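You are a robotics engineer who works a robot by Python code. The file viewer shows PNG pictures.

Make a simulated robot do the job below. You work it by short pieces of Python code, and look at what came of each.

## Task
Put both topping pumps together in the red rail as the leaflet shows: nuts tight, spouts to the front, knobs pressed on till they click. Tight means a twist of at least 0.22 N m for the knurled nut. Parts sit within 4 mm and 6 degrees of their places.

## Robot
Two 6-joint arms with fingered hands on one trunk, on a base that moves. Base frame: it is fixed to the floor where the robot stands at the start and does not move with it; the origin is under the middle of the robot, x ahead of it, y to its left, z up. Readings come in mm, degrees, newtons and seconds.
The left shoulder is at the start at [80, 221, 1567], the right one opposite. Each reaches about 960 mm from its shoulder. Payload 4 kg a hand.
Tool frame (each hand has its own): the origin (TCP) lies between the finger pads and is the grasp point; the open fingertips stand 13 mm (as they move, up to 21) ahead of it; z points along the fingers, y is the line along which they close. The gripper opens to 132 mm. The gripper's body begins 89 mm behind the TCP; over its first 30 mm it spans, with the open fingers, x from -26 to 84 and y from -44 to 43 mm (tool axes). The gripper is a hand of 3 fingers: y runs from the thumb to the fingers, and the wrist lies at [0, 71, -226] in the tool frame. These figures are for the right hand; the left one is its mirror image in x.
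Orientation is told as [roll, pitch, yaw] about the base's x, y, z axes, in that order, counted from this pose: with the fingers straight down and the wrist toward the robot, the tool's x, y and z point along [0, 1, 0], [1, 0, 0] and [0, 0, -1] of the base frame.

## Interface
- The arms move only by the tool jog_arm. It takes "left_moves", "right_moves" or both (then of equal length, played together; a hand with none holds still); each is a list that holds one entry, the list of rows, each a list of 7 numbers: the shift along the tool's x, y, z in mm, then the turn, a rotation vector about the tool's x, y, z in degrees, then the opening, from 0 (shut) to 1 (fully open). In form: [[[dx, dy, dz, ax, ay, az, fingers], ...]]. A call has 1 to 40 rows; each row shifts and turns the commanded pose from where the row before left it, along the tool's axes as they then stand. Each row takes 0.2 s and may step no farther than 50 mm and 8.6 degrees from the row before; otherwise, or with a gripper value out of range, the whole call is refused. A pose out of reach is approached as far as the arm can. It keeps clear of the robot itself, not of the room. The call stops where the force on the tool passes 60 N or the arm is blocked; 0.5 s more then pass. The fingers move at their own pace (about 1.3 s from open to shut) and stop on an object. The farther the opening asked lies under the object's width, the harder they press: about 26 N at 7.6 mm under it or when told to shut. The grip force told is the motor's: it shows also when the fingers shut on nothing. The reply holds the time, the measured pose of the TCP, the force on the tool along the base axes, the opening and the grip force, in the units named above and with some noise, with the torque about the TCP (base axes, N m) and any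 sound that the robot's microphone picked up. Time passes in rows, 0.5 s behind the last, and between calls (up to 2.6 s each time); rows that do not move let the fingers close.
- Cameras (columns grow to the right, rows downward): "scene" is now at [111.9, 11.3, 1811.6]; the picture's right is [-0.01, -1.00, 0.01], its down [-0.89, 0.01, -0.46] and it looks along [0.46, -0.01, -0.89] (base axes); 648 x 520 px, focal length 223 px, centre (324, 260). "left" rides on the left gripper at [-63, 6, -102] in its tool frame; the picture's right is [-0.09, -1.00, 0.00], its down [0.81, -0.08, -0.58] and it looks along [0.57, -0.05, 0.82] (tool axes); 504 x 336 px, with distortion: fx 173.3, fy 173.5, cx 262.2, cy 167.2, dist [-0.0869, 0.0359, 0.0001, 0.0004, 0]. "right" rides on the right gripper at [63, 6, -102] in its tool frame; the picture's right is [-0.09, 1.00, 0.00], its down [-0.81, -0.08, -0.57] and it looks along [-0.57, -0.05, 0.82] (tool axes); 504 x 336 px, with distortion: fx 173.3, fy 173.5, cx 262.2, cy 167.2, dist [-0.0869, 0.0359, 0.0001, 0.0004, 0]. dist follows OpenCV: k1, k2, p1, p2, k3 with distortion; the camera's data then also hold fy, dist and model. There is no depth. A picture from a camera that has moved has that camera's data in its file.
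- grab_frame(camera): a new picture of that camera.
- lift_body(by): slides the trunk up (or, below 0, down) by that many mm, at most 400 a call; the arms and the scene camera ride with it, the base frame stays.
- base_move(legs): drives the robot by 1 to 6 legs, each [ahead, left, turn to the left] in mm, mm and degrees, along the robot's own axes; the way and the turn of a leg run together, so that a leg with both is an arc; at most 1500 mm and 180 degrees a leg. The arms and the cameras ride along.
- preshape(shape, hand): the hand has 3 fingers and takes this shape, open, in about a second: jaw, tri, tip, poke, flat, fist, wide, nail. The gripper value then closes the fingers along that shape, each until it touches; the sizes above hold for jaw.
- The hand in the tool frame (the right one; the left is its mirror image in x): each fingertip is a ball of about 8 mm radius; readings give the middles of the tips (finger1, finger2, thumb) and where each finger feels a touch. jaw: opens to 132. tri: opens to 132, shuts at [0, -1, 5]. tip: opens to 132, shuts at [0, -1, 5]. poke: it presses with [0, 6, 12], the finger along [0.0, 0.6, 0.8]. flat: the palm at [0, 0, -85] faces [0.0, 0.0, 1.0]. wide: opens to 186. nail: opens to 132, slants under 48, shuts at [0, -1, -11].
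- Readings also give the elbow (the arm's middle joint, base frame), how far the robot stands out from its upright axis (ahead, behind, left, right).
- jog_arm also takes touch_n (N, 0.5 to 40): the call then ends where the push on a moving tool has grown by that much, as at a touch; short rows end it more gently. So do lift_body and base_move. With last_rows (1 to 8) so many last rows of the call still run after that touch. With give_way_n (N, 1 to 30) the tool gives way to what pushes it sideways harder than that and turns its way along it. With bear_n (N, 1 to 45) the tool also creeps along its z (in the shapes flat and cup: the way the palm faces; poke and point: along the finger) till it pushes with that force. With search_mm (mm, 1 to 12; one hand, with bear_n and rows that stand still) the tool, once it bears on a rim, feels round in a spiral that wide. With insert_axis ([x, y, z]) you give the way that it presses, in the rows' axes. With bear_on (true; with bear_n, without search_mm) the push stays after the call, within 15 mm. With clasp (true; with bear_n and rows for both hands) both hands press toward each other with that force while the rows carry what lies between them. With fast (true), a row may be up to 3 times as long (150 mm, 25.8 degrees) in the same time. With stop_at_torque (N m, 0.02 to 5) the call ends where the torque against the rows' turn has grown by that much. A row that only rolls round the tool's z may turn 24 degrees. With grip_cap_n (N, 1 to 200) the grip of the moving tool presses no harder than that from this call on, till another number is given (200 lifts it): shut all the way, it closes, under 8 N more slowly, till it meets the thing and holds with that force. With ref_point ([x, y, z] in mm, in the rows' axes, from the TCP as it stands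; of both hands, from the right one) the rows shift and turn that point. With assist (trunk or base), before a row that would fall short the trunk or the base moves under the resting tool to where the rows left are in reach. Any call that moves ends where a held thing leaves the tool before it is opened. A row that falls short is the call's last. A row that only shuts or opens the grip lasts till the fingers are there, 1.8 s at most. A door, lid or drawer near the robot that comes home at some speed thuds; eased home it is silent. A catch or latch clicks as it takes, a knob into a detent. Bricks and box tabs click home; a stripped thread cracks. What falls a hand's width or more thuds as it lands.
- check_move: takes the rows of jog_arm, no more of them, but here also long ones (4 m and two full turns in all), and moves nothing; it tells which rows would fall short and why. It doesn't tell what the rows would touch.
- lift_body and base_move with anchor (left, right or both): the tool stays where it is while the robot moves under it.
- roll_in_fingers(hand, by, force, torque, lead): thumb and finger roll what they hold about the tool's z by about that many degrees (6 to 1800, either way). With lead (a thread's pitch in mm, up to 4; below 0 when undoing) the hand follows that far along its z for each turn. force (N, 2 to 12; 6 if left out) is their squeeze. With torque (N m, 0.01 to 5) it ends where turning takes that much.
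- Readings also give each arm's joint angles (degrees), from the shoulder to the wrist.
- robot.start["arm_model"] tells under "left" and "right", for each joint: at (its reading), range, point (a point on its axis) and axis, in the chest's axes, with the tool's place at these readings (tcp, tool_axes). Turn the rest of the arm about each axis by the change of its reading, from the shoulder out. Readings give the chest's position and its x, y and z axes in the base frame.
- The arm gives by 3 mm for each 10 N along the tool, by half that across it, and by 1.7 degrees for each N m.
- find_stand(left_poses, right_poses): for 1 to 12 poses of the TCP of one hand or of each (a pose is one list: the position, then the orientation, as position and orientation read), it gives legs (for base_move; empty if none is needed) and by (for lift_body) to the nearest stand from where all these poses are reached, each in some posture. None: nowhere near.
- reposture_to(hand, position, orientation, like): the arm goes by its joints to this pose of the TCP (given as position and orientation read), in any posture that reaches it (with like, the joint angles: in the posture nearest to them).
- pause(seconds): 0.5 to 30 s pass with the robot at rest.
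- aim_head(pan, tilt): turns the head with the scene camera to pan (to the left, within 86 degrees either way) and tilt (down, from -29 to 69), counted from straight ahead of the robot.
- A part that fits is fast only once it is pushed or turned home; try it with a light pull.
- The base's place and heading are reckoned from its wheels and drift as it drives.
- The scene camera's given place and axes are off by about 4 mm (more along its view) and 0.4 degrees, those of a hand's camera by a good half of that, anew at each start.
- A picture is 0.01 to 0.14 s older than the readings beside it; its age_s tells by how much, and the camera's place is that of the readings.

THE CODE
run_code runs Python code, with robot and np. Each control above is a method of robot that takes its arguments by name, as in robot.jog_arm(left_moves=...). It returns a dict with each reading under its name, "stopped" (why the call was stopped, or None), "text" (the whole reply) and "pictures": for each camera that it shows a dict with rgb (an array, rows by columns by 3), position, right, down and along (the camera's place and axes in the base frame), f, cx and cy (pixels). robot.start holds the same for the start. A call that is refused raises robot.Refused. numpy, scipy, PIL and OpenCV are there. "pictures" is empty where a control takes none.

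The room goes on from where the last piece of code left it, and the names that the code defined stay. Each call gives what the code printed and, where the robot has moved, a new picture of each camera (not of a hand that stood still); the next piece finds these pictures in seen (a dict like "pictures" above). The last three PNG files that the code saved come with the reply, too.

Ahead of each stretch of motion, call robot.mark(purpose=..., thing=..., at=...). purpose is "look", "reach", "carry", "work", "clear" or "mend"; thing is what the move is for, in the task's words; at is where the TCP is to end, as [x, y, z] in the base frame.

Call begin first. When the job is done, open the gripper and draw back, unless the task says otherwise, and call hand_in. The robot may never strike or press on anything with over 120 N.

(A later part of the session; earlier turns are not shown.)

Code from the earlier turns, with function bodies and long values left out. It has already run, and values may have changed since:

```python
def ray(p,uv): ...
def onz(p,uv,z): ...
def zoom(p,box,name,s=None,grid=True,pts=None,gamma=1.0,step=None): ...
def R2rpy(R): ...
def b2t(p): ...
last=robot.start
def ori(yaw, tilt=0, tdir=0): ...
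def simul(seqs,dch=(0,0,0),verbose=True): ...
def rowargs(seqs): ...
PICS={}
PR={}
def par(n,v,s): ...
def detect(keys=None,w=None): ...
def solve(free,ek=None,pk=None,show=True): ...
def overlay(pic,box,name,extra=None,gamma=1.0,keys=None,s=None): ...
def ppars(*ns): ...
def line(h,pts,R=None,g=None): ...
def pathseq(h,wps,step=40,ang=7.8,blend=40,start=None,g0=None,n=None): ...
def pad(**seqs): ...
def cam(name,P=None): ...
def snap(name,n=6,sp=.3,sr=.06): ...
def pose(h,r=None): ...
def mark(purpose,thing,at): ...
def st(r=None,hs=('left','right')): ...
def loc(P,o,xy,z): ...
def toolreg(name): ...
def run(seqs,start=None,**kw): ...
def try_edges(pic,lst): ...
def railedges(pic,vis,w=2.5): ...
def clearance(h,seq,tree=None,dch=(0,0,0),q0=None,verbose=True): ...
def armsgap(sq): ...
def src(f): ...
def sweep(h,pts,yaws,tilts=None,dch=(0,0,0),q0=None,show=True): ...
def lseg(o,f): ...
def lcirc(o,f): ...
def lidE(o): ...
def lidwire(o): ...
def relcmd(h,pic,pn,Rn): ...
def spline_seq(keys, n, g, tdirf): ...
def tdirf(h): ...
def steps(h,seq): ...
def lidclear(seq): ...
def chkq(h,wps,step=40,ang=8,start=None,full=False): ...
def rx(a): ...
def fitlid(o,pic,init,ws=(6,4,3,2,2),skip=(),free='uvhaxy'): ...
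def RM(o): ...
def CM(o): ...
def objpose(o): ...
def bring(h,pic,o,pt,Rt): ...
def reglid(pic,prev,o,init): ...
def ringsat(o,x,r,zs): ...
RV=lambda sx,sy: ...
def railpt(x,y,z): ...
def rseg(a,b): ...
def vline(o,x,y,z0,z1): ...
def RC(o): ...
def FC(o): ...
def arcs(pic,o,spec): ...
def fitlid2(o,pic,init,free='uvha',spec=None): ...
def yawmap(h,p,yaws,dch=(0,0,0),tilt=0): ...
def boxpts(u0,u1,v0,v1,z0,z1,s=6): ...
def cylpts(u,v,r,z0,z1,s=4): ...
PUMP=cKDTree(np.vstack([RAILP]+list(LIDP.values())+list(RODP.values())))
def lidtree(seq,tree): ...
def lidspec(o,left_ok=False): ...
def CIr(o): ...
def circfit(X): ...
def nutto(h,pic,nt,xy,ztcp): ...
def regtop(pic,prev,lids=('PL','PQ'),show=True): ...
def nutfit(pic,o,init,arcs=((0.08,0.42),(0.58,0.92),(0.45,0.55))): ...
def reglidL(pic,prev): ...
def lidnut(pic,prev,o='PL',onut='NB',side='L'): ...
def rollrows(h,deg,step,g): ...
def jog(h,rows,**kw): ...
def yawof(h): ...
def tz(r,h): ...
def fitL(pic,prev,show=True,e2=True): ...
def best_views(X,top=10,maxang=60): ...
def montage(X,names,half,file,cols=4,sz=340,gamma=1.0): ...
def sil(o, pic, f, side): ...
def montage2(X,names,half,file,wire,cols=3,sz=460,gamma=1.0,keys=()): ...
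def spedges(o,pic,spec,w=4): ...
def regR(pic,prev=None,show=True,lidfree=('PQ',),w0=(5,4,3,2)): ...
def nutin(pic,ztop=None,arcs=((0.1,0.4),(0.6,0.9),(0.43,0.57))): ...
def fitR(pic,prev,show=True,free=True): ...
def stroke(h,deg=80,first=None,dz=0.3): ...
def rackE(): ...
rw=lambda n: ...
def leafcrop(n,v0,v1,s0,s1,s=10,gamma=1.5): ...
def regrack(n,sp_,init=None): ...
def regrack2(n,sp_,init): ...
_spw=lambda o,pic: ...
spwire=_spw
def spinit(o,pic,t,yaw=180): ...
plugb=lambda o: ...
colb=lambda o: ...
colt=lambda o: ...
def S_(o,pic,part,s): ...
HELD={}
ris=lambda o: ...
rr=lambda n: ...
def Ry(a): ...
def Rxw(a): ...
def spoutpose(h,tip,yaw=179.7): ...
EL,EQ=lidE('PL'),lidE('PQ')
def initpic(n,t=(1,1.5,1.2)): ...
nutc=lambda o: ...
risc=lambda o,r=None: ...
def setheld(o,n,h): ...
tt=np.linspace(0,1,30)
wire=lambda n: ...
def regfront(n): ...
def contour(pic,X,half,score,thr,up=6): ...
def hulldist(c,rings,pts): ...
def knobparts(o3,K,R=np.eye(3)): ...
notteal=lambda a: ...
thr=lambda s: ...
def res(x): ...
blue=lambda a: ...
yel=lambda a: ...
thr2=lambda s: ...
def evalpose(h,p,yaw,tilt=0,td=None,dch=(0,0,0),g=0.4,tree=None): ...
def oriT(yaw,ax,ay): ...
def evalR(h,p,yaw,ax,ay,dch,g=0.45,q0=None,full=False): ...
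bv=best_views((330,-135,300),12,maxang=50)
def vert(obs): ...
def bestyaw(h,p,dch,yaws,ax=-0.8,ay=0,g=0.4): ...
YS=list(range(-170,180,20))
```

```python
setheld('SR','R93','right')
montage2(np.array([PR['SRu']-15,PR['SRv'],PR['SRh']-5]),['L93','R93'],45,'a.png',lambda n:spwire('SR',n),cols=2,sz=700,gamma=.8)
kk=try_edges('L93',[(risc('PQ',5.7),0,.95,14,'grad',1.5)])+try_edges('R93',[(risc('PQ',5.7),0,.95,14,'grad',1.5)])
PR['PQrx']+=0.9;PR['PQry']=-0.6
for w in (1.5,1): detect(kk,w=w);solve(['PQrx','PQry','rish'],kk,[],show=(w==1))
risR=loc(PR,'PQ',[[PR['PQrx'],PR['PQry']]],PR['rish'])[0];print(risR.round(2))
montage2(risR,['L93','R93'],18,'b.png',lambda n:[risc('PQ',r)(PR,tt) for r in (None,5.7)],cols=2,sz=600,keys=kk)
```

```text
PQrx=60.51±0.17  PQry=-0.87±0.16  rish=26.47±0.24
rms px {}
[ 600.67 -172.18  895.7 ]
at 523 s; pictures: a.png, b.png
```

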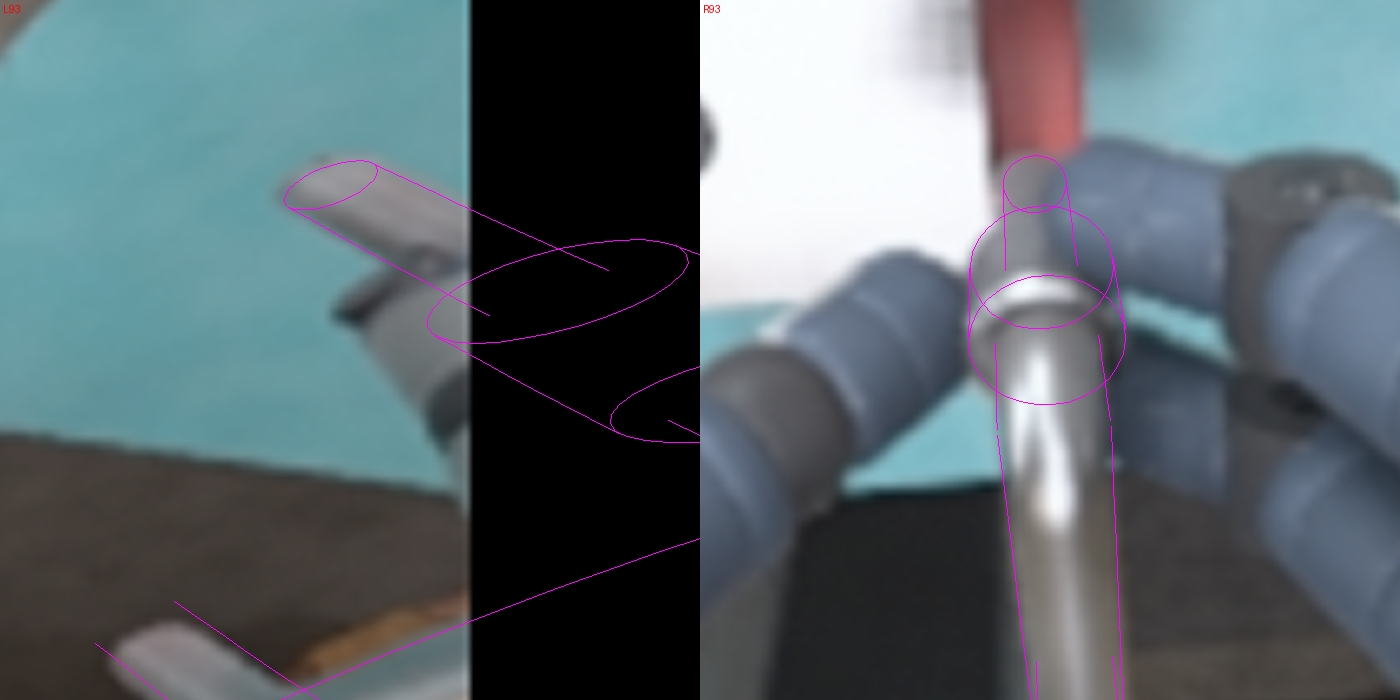

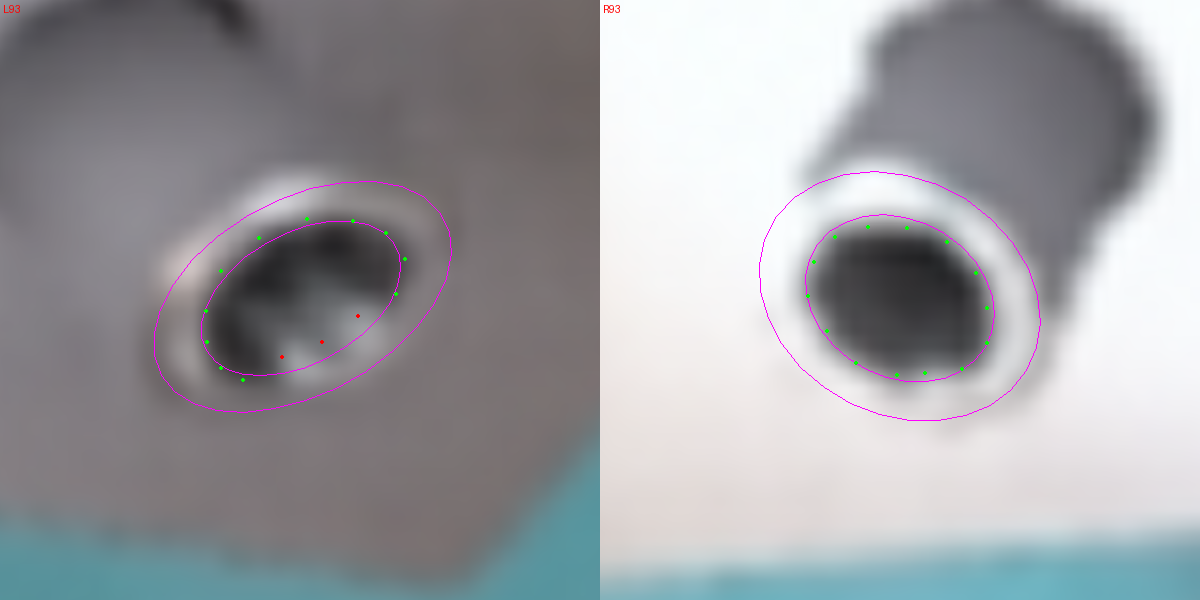

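```python
pl,Rl=pose('left');pr,Rr=pose('right')
pH,RH=relcmd('right','R93',*spoutpose('right',(600.5,-172.2,906),179.5));print(pH.round(1),R2rpy(RH).round(1))
sL=[(pl,Rl,0.28)]+pathseq('left',[(pl+[0,0,48],None,0.28),((625,45,958),ori(90),0.3)],step=18,blend=18,g0=0.28)
sR=[(pr,Rr,0.0)]*4+pathseq('right',[(pH+[0,0,4],RH,0),(pH,RH,0)],step=14,blend=6)
sq=pad(left=sL,right=sR)
simul(sq);print(armsgap(sq));clearance('left',sq['left'][3:],PUMP);clearance('right',sq['right'],PUMP)
t_=robot.check_move(**rowargs(sq))['text'];print(t_[:60])
for a,b in zip(sq['left'],sq['right']): print(a[0].round(),b[0].round())
```

```text
[ 601.9 -171.4  939.2] [ -3.5  -1.4 -89.7]
left rows 11 min margin 5.4 at 9 [8, -15, 0, 124, 43, -110, 97] max err 0.0 end [8, -15, 0, 124, 43, -110, 97]
right rows 11 min margin 17.4 at 0 [-14, -16, 0, 123, 38, -98, 113] max err 0.0 end [-26, -13, 0, 120, 35, -90, 123]
67.8
left leaflet clearance (32.0, [615.0, -24.0, 964.0], np.float64(12.0)) at row 3 margin 5.4
right leaflet clearance (31.0, [614.0, -180.0, 934.0], np.float64(9.0)) at row 10 margin 17.4
every row is in reach
left fingertips at the last pose, as n
[600. -34. 906.] [ 607. -235.  945.]
[600. -34. 916.] [ 607. -235.  945.]
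[600. -34. 932.] [ 607. -235.  945.]
[601. -32. 948.] [ 607. -235.  945.]
[605. -19. 955.] [ 607. -228.  944.]
[610.  -3. 956.] [ 606. -217.  944.]
[615.  12. 956.] [ 605. -205.  944.]
[620.  27. 957.] [ 604. -194.  944.]
[623.  39. 958.] [ 603. -182.  943.]
[625.  45. 958.] [ 602. -173.  943.]
[625.  45. 958.] [ 602. -171.  939.]
at 523 s; pictures: scene
```

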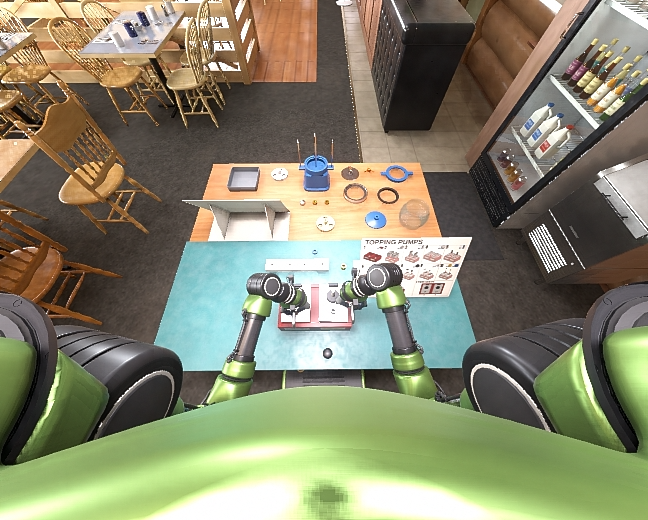

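```python
mark('carry','right spout',pH-[0,0,33])
run(sq)
snap('L96');snap('R96')
regtop('L96','L93');regtop('R96','R93')
def regf(n,lst,rail=()):
    ks=try_edges(n,[(f,a,b,m,'grad',3) for f,a,b,m in lst])+(railedges(n,rail,3) if rail else [])
    for w in (4,2.5,1.5): detect(ks,w=w);solve(ppars(n),ks,[],show=(w==1.5))
    print(n,[round(PR[k],2) for k in ppars(n)],toolreg(n)[0].round(1));return ks
k2=regf('R96',[(EQ[1],.35,.85,8),(EQ[3],.03,.65,10),(EL[1],.35,.95,10),(EL[2],.05,.3,4),(EQ[2],.82,.98,3),(nutc('PQ'),.3,.7,8)])
k1=regf('L96',[(EL[3],.05,.7,8),(EL[1],.2,.7,8),(EQ[3],.2,.8,8),(EL[2],.6,.95,5),(nutc('PL'),.55,.75,4),(nutc('PL'),.9,1.1,5)])
setheld('SR','R96','right');print('tip',(toolreg('R96')[0]+toolreg('R96')[1]@HELD['right'][0]).round(1))
wire=lambda n:spwire('SR',n)+[risc('PQ',r)(PR,tt) for r in (None,5.7)]
montage2((601,-172,902),['R96','L96'],24,'c.png',wire,cols=2,sz=690,gamma=.8)
overlay('L96',(190,0,504,230),'a.png',keys=k1,extra=spwire('SL','L96'));overlay('R96',(0,0,340,230),'b.png',keys=k2,extra=spwire('SL','R96'))
```

```text
left p [625.2  45.  958.2] rpy [ 0.1  0.4 90. ] F [-0.2 -0.   0.3] T [-0.02  0.01 -0.02] w 38.9 gf 0.0 q [7, -17, 0, 126, 43, -108, 97] touch None
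right p [ 601.5 -171.2  939.3] rpy [ -3.8  -1.5 -89.8] F [-0.4  0.1 -0.4] T [ 0.01  0.03 -0.01] w 11.6 gf 12.2 q [-25, -15, 0, 122, 35, -90, 122] touch [[6.3, 7.2, 5.2], [-6.8, 7.4, 3.8], [-0.2, -8.1, 2.8]]
t 526.6 stopped None chest z 1481.7

rms px {'R96_1x': 0.53, 'R96_5x': 0.62}
R96 [1.11, 0.77, 2.02, -0.07, -0.21, -0.12] [ 602.5 -170.   941.4]

rms px {'L96_3x': 0.64, 'L96_4x': 0.68}
L96 [0.41, 1.4, 0.91, -0.03, -0.0, 0.01] [625.6  46.4 959.1]
tip [ 601.  -172.4  906.2]
at 527 s; pictures: scene, right, left, c.png, a.png, b.png
```

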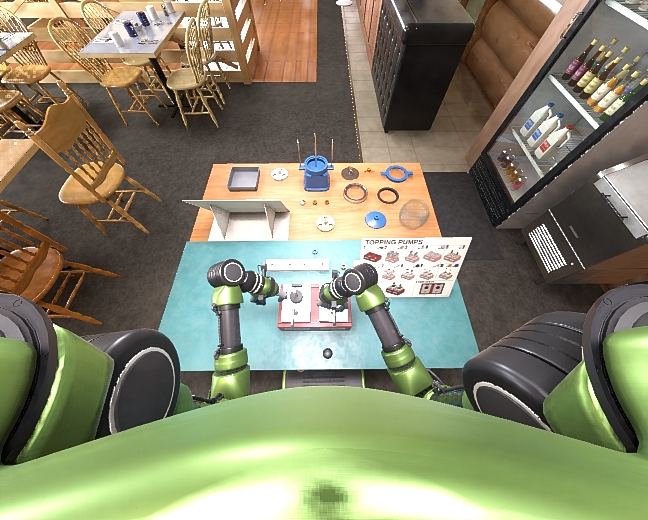

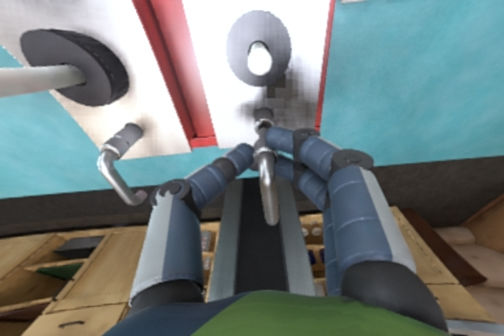

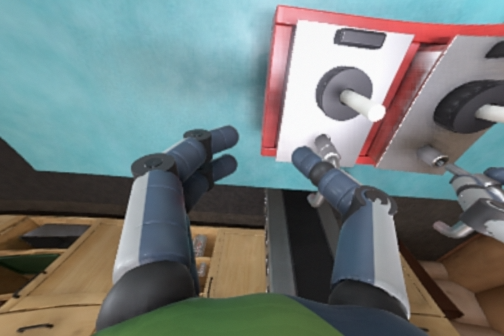

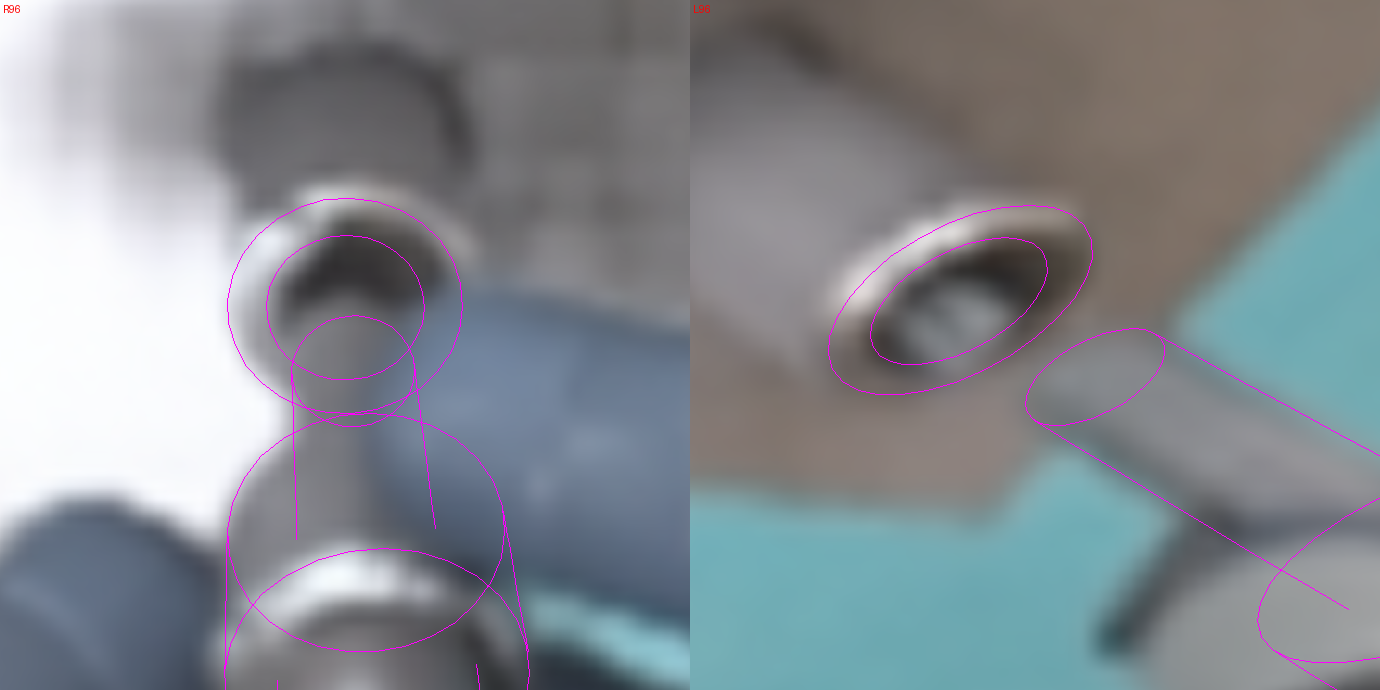

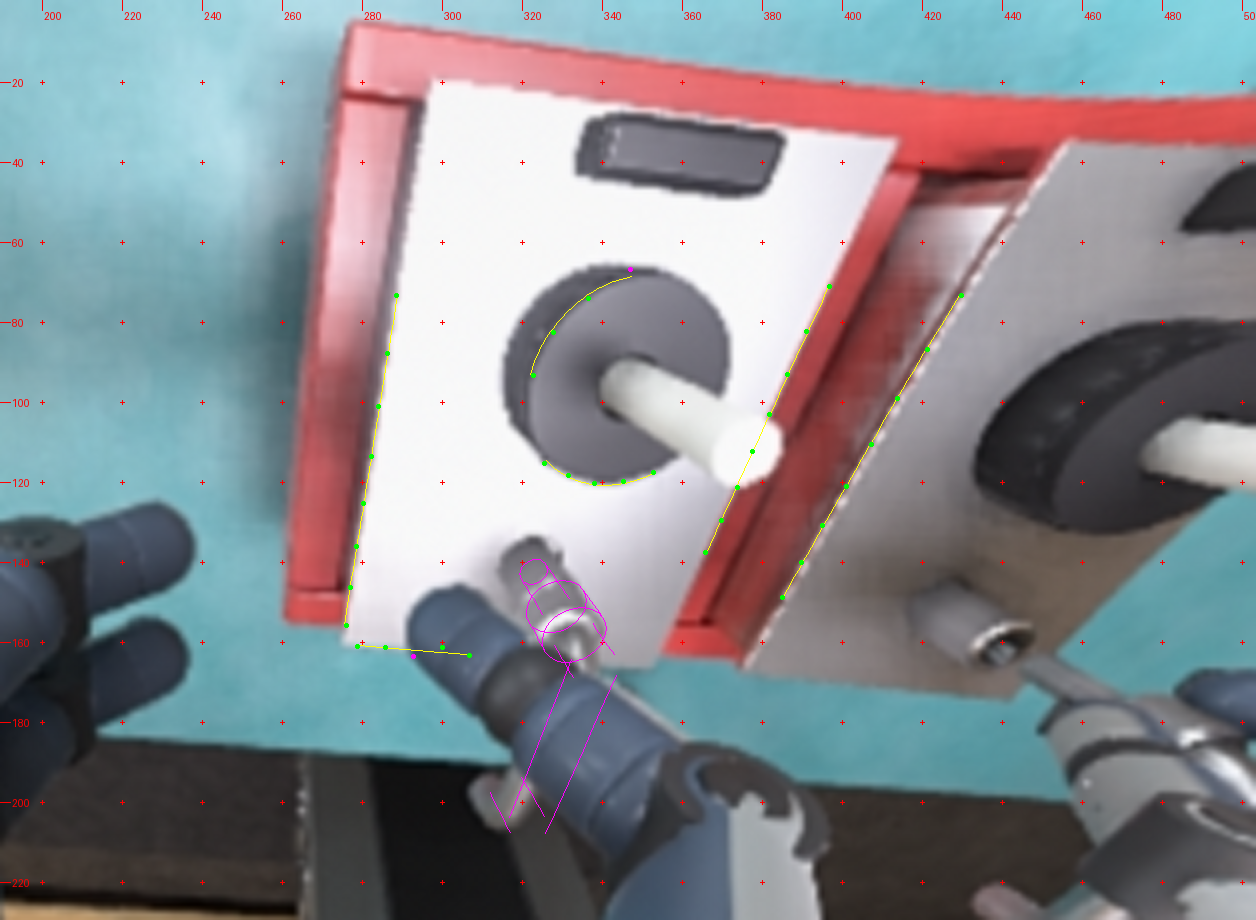

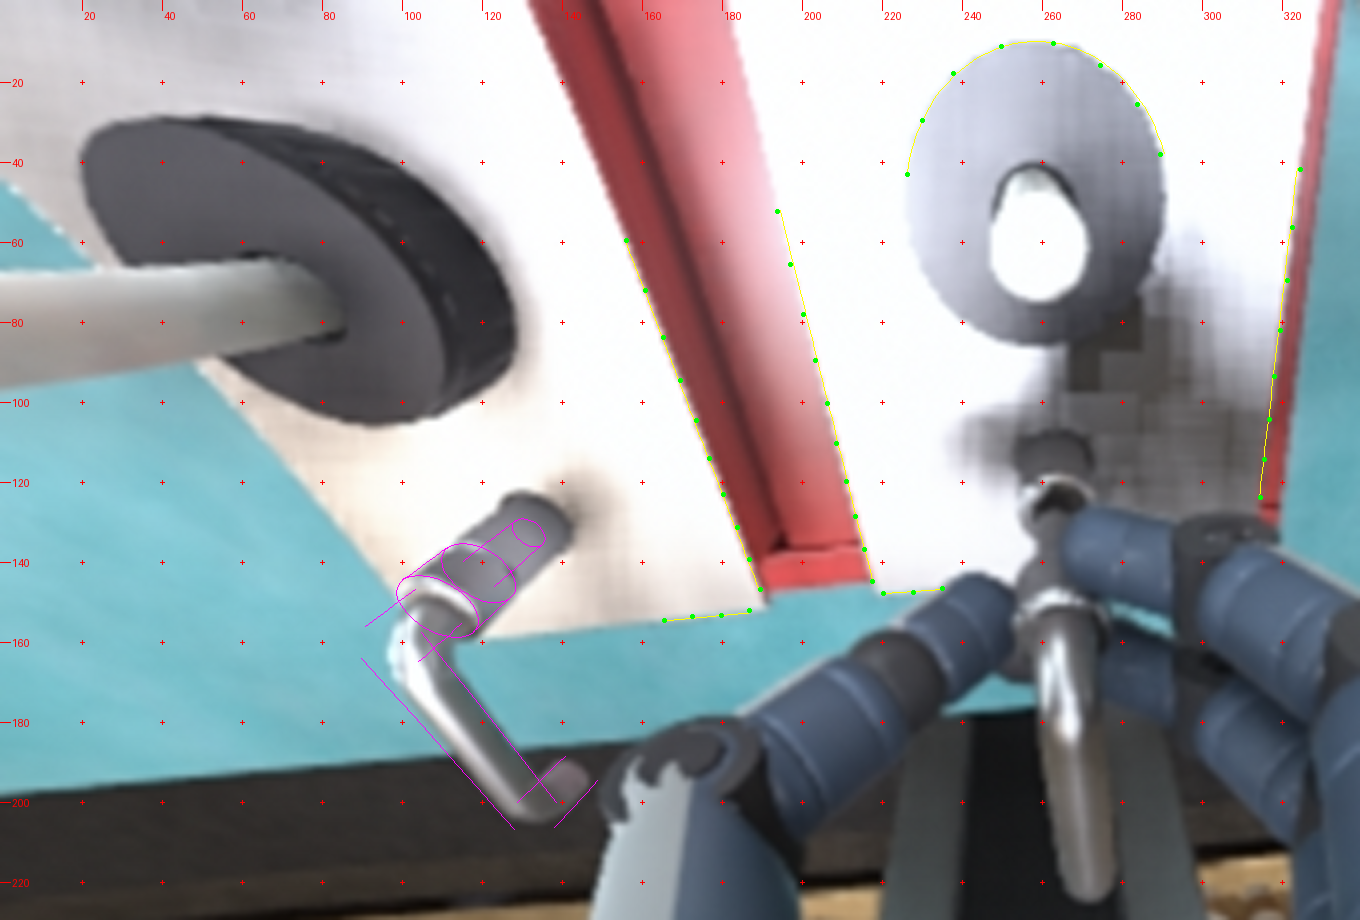

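```python
for k,v,s in zip('uvhaxy',(600.8,-29.6,895.5,177,0,3),(1,1,1,8,2,3)): par('SL'+k,v,s)
par('spx2',56,3);par('spx3',60,3);PR['spz1']=29.5;PR['spz2']=29.5
kS=try_edges('R96',[(S_('SL','R96','arm',1),.25,.8,8,'grad',3),(S_('SL','R96','arm',-1),.25,.8,8,'grad',3),(S_('SL','R96','noz',1),.55,.85,3,'grad',3),(S_('SL','R96','noz',-1),.55,.85,3,'grad',3),(S_('SL','R96','col',1),.2,.8,3,'grad',2),(S_('SL','R96','col',-1),.2,.8,3,'grad',2)])
detect(kS,w=3)
montage2((575,-30,915),['R96','L96'],50,'a.png',lambda n:spwire('SL',n),cols=2,sz=750,gamma=.7,keys=kS)
# the same model on the spouts as they stood in the rack
montage2((575,-30,915),['R96','L96'],50,'b.png',lambda n:[],cols=2,sz=750,gamma=.6)
```

```text
at 527 s; pictures: a.png, b.png
```

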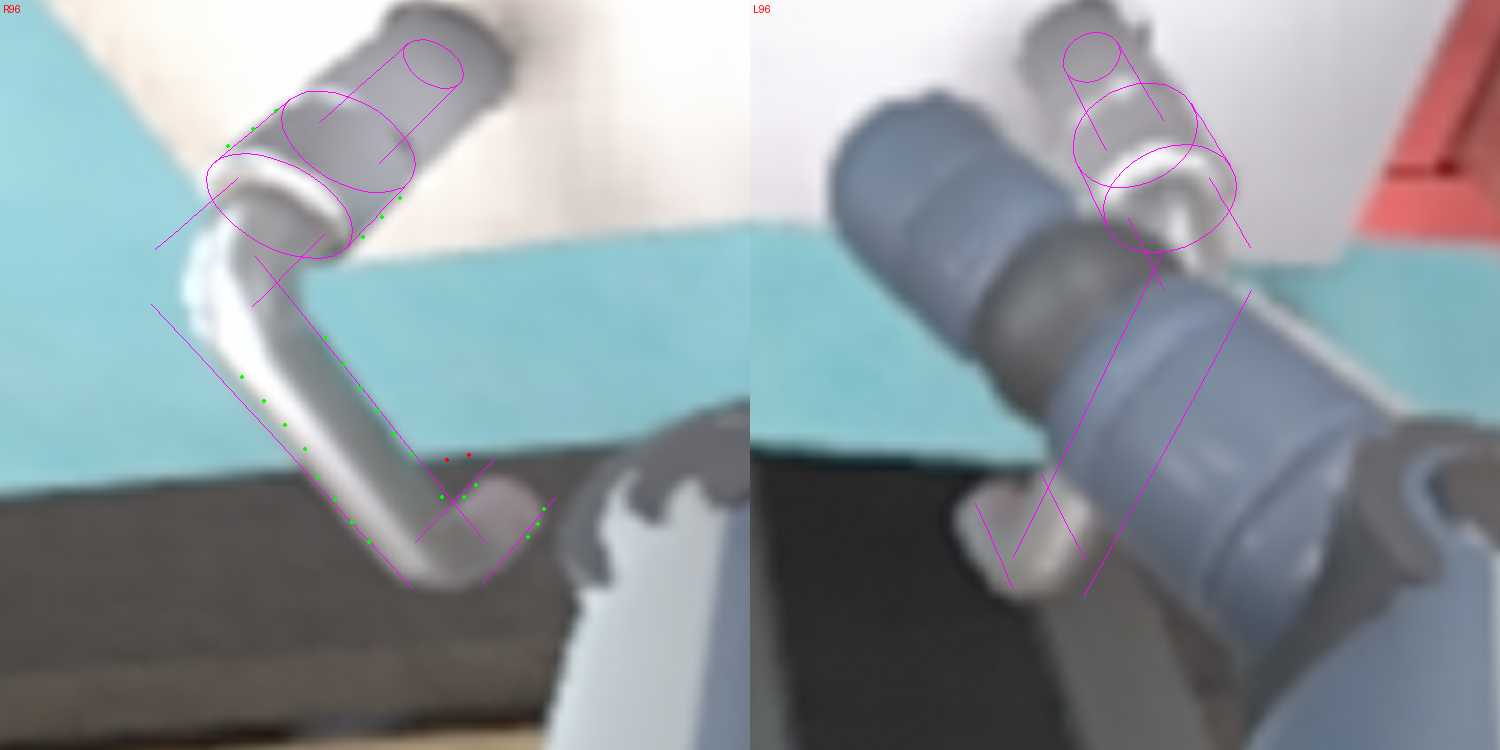

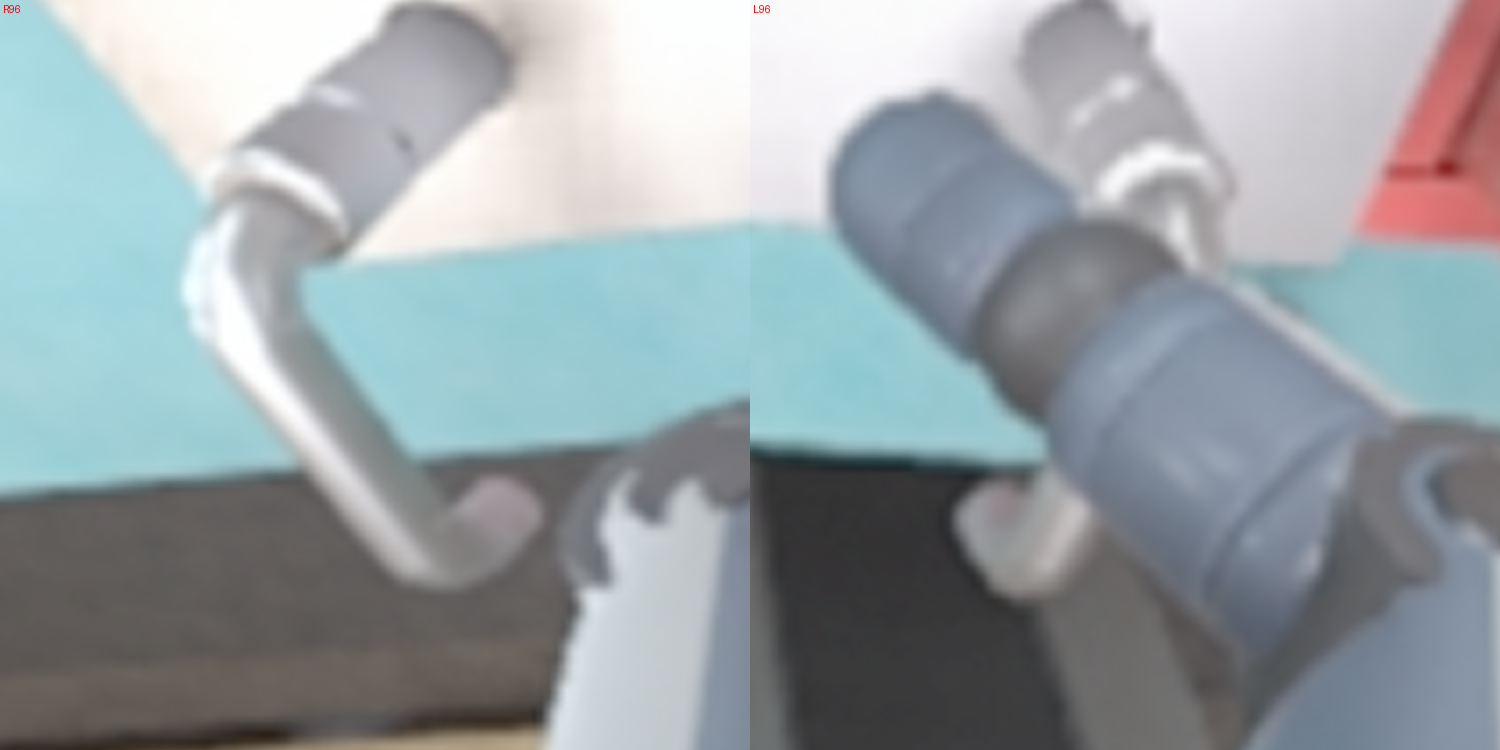

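```python
pA,RA=relcmd('right','R96',*spoutpose('right',(600.5,-172.5,900),179.7));print(pA.round(1),R2rpy(RA).round(1))
r=run(line('right',[(pA,4),(pA-[0,0,22],3.5),(pA-[0,0,32],1.5)],RA),touch_n=4.5)
snap('R97');snap('L97');regtop('R97','R96');regtop('L97','L96')
k2=regf('R97',[(EQ[1],.45,.85,8),(EQ[3],.03,.55,10),(EL[1],.45,.95,10),(EL[2],.05,.3,4),(EQ[2],.82,.98,3),(nutc('PQ'),.3,.7,8)])
for k,v,s in zip('uvhaxy',(600.7,-172.3,895.2,179.7,0,0),(1,1,1,8,2,3)): par('SR'+k,v,s)
montage2((585,-172,908),['R97','L97'],45,'a.png',lambda n:spwire('SR',n),cols=2,sz=700,gamma=.8)
overlay('R97',(0,40,340,250),'b.png',keys=k2,extra=spwire('SL','R97'),gamma=.8)
```

```text
[ 600.8 -171.1  933.2] [ -3.5  -1.7 -89.7]
right p [ 600.2 -172.7  905.2] rpy [ -3.3  -1.9 -89.8] F [-1.7 -0.3 -0.5] T [-0.03  0.04 -0.03] w 11.5 gf 11.3 q [-26, -16, 0, 117, 35, -85, 119] touch [[7.3, 6.4, 4.8], [-6.7, 6.9, 6.1], [0.4, -7.0, 3.5]]
t 530.5 stopped stopped in row 16 (right hand): the force on the tool changed by as much as was asked; the commanded pose now lies on the row's line, as far along as the tool got chest z 1481.6

rms px {'R97_0x': 0.8, 'R97_4x': 0.73, 'R97_5x': 0.62}
R97 [1.86, 1.6, 1.47, -0.06, -0.31, -0.06] [ 602.  -170.4  906.8]
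at 531 s; pictures: scene, right, a.png, b.png
```

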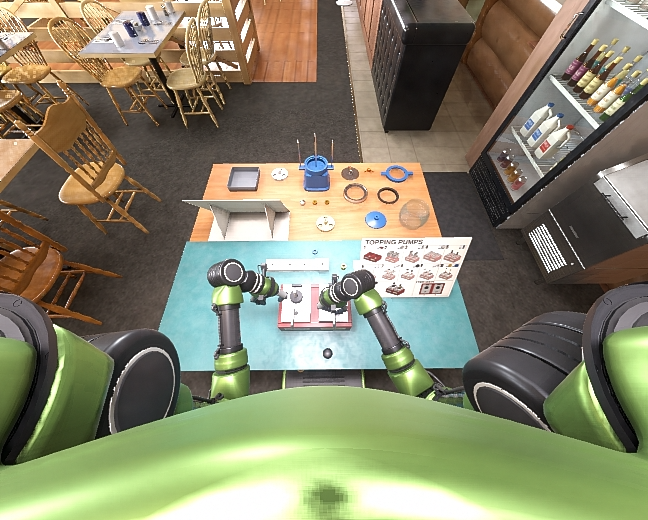

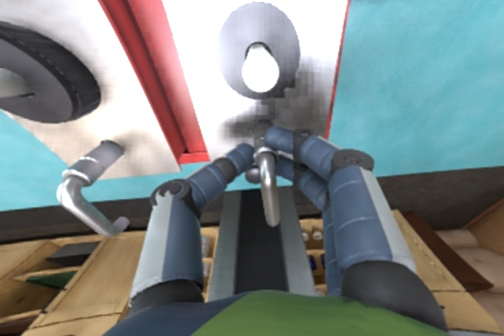

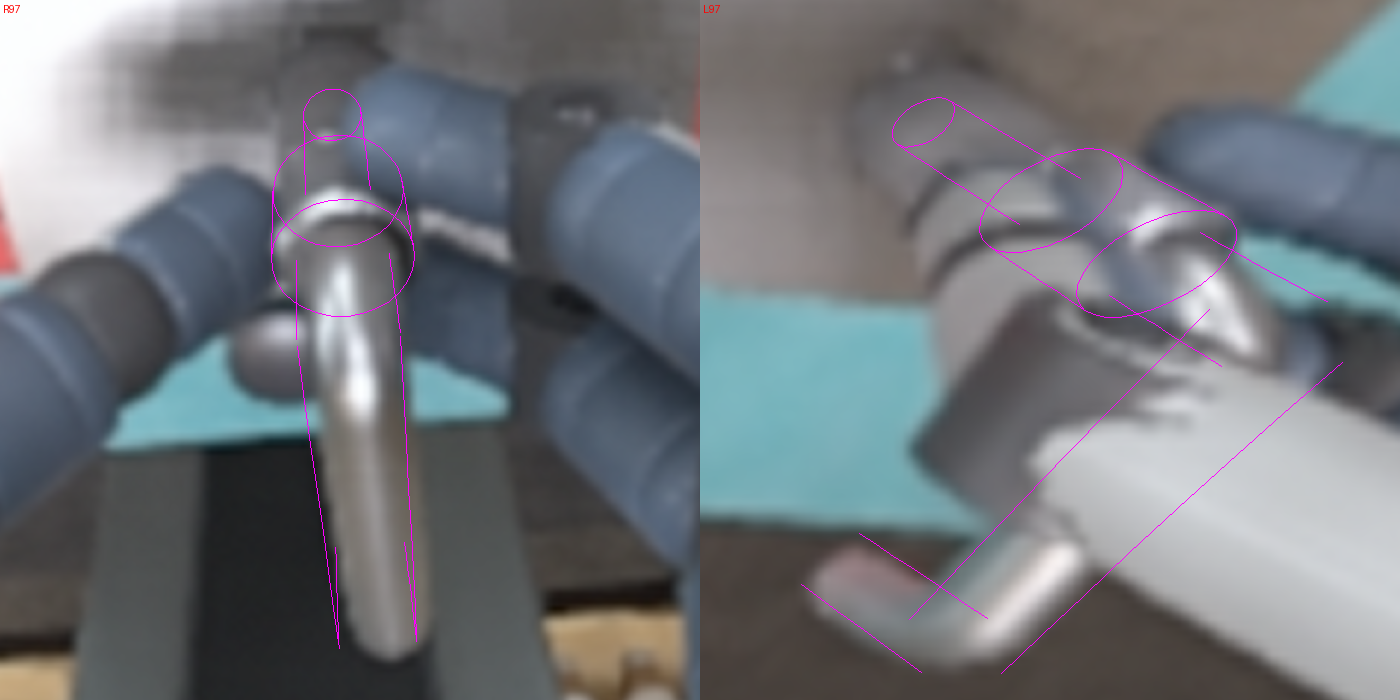

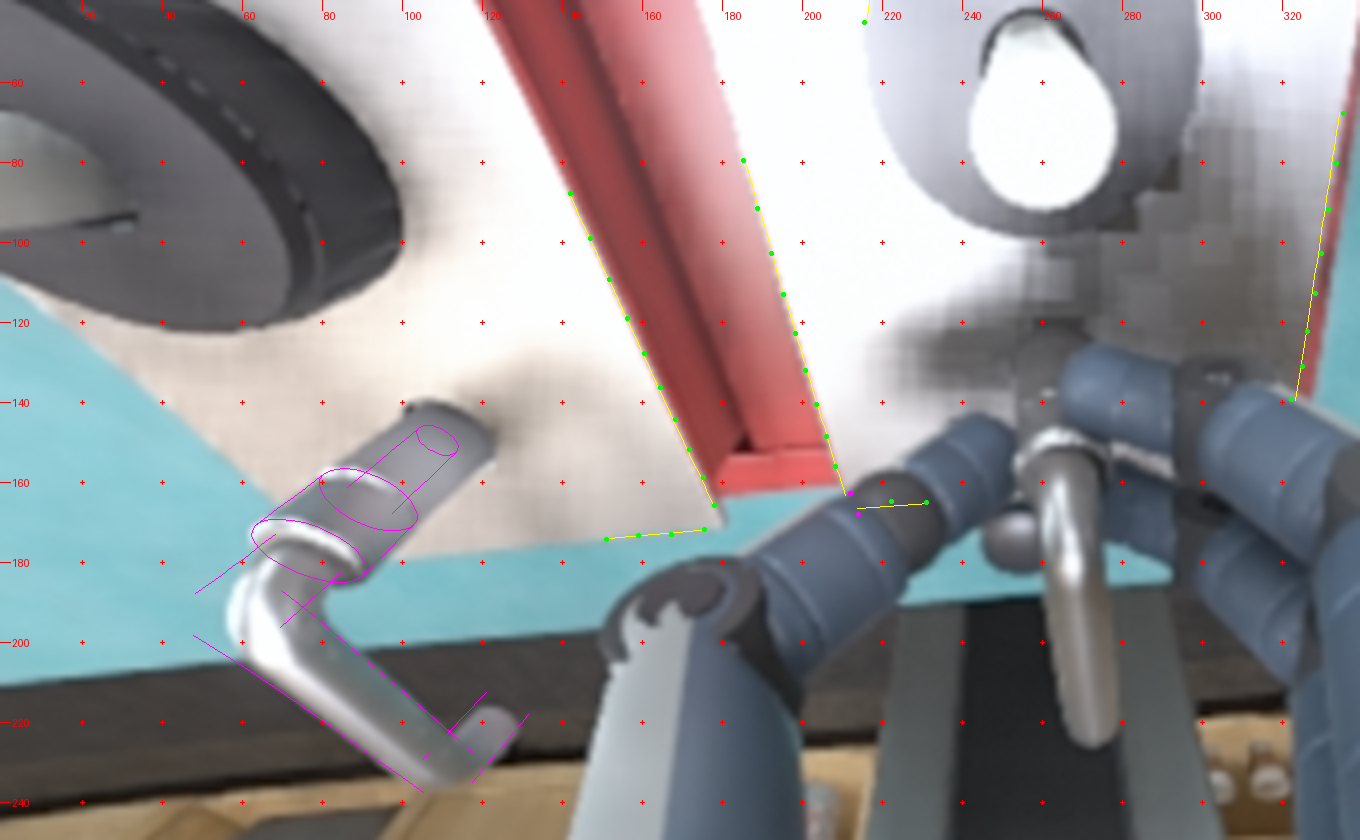

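```python
mark('clear','right spout',pose('right')[0]+[0,0,50])
r=jog('right',[[0,0,0,0,0,0,0.14],[0,0,0,0,0,0,0.28]]);st(r,('right',))
snap('R98');snap('L98');snap('S98');regtop('R98','R97');regtop('L98','L96')
k2=regf('R98',[(EQ[1],.45,.8,8),(EQ[3],.15,.55,8),(EL[1],.45,.95,10),(EL[2],.05,.3,4),(nutc('PQ'),.3,.7,8)])
PR['SRy']=3;PR['SRa']=179.7
montage2((585,-172,908),['R98','L98'],45,'a.png',lambda n:spwire('SR',n),cols=2,sz=700,gamma=.8)
zoom(PICS['S98'],(275,280,360,345),'b.png')
```

```text
right p [ 600.6 -172.3  905.2] rpy [ -3.2  -1.9 -89.8] F [-0.4 -0.2  0.2] T [-0.03 -0.01  0.01] w 37.8 gf 0.1 q [-26, -16, 0, 117, 35, -85, 119] touch None
t 532.1 stopped None chest z 1481.7

rms px {'R98_0x': 0.66, 'R98_4x': 0.74}
R98 [1.95, 1.59, 1.38, -0.06, -0.35, -0.08] [ 602.5 -169.9  906.6]
at 532 s; pictures: scene, right, a.png, b.png
```

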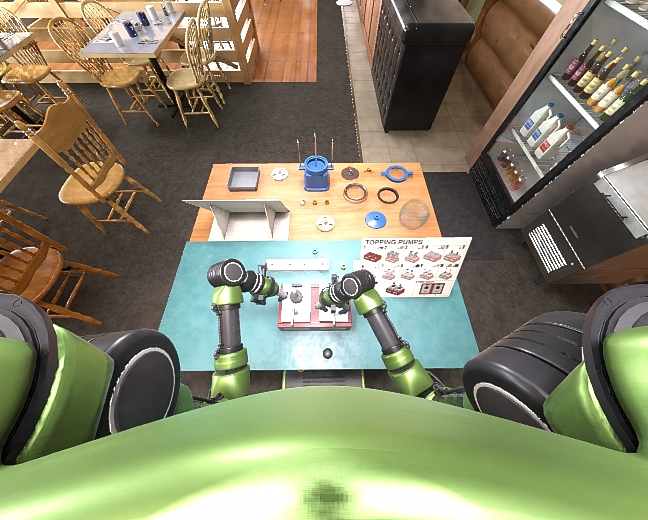

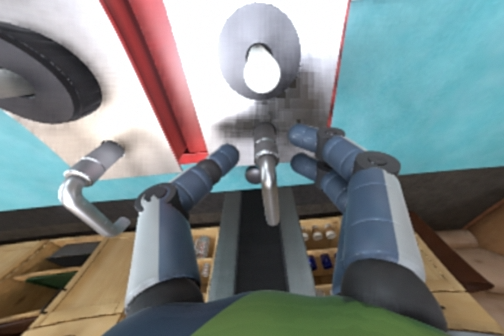

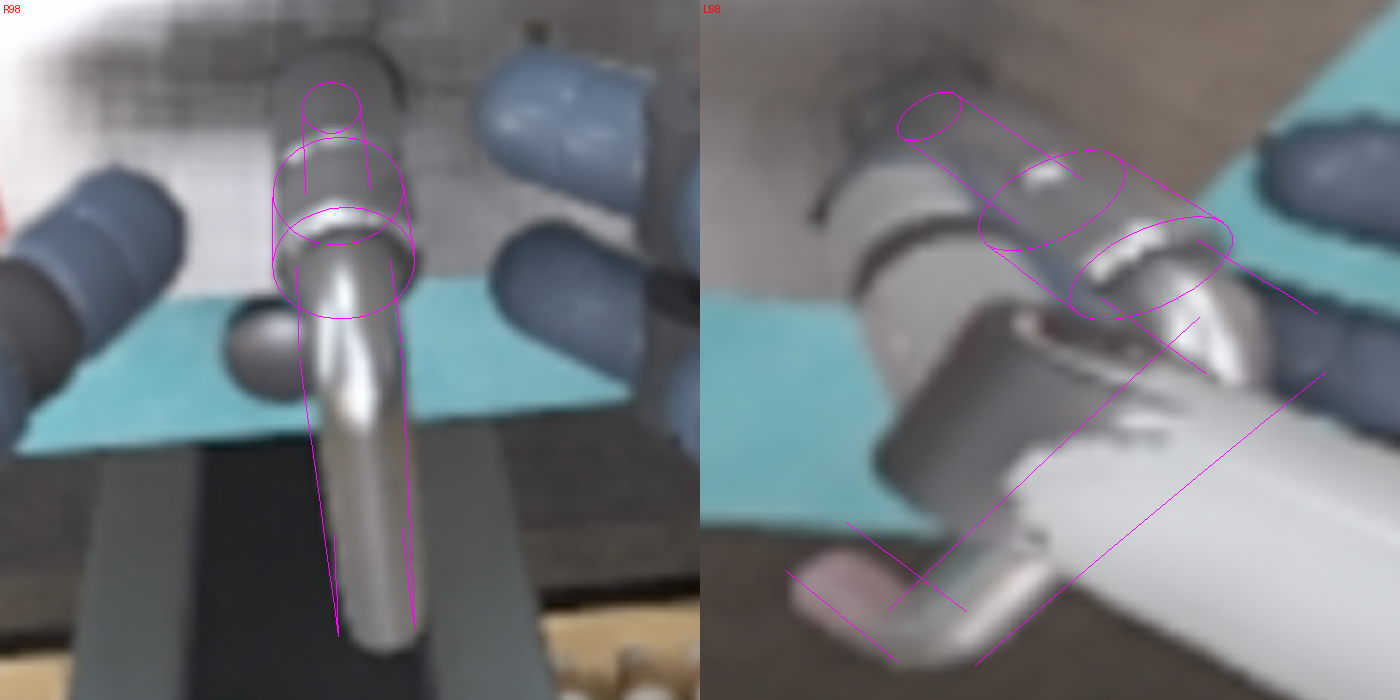

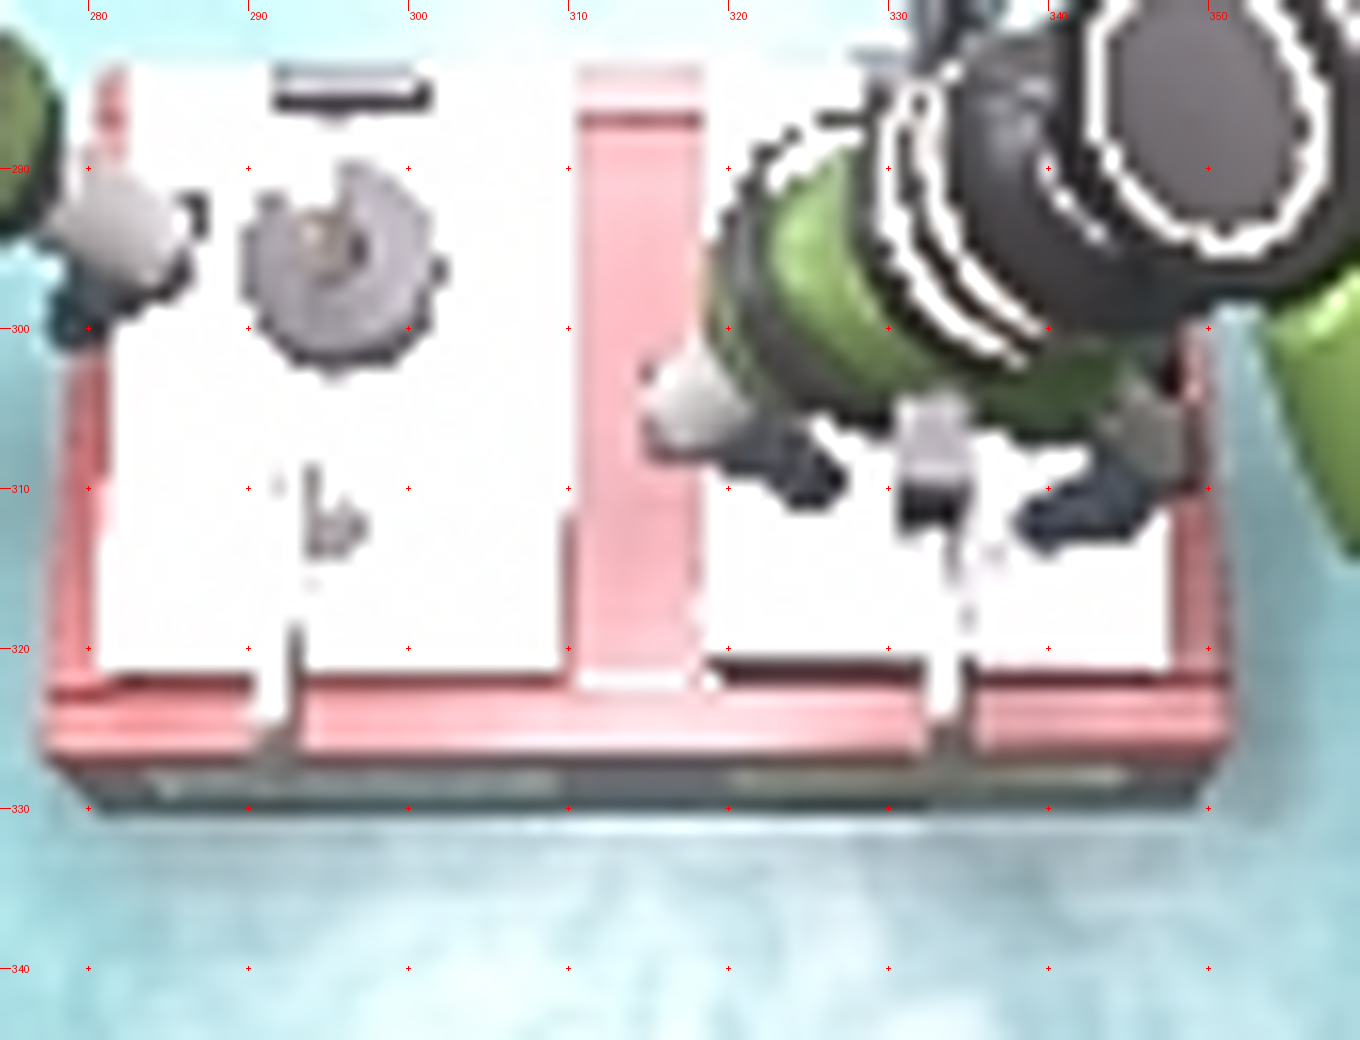

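```python
c=cam('S98');print(onz(c,(291.7,323),922).round(1),onz(c,(333.8,323),922).round(1),onz(c,(295.5,296.3),893).round(1))
for k,v,s in zip('uvhaxy',(600.7,-29.6,895.5,176,0,3),(.7,.7,1,8,1.5,2)): par('SL'+k,v,s)
for k,v,s in zip('uvhaxy',(600.4,-172.3,895.2,181,0,3),(.7,.7,1,8,1.5,2)): par('SR'+k,v,s)
par('spz1',28,2);par('spz2',28,2);par('spx2',56,3);par('spx3',61,3);par('sprt',5.3,.3)
def spe(o,n,lst): return try_edges(n,[(S_(o,n,part,s),a,b,m,'grad',2) for part,s,a,b,m in lst])
kS=[]
for n in ('R96','R98'): kS+=spe('SL',n,[('arm',1,.25,.8,8),('arm',-1,.25,.8,8),('noz',1,.6,.85,3),('noz',-1,.6,.85,3),('col',1,.2,.8,3),('col',-1,.2,.8,3)])
kS+=spe('SL','L96',[('noz',-1,.5,.8,3),('noz',1,.75,.85,2),('arm',1,.78,.86,3),('arm',-1,.74,.78,2),('col',1,.2,.8,3)])
kS+=spe('SR','R98',[('arm',1,.35,.85,8),('arm',-1,.35,.85,8)])
kS+=spe('SR','L98',[('arm',1,.7,.85,4),('arm',-1,.66,.8,4),('noz',1,.6,.85,3),('noz',-1,.6,.85,3)])
fr=[o+k for o in ('SL','SR') for k in 'uvhaxy']+['spz1','spz2','spx2','spx3','sprt']
for w in (2.5,2,1.5): detect(kS,w=w);solve(fr,kS,[],show=(w==1.5))
montage2((575,-30,915),['R98','L96'],50,'a.png',lambda n:spwire('SL',n),cols=2,sz=700,gamma=.7,keys=kS)
montage2((575,-172,915),['R98','L98'],50,'b.png',lambda n:spwire('SR',n),cols=2,sz=700,gamma=.7,keys=kS)
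for o in('SL','SR'): print(o,loc(PR,o,[[50,0]],PR['spz2']).round(1))
```

```text
[548.6 -26.4 922. ] [ 546.4 -173.5  922. ] [654.7 -32.  893. ]
SLu=600.33±0.21  SLv=-29.63±0.32  SLh=895.56±0.78  SLa=175.60±0.46  SLx=0.77±0.97  SLy=2.71±1.13  SRu=599.71±0.46  SRv=-172.52±0.53  SRh=895.16±0.85  SRa=180.39±0.57  SRx=-0.72±1.08  SRy=5.09±1.33  spz1=27.92±0.84  spz2=28.72±1.13  spx2=57.54±1.23  spx3=62.30±0.62  sprt=5.59±0.05
rms px {'R96_17x': 0.77, 'R98_9x': 0.63, 'R98_10x': 0.52, 'L96_6x': 1.23, 'L96_7x': 0.9, 'L98_1x': 0.92, 'L98_3x': 0.9}
SL [[549.2 -25.3 921.9]]
SR [[ 547.4 -173.2  919.3]]
at 532 s; pictures: a.png, b.png
```

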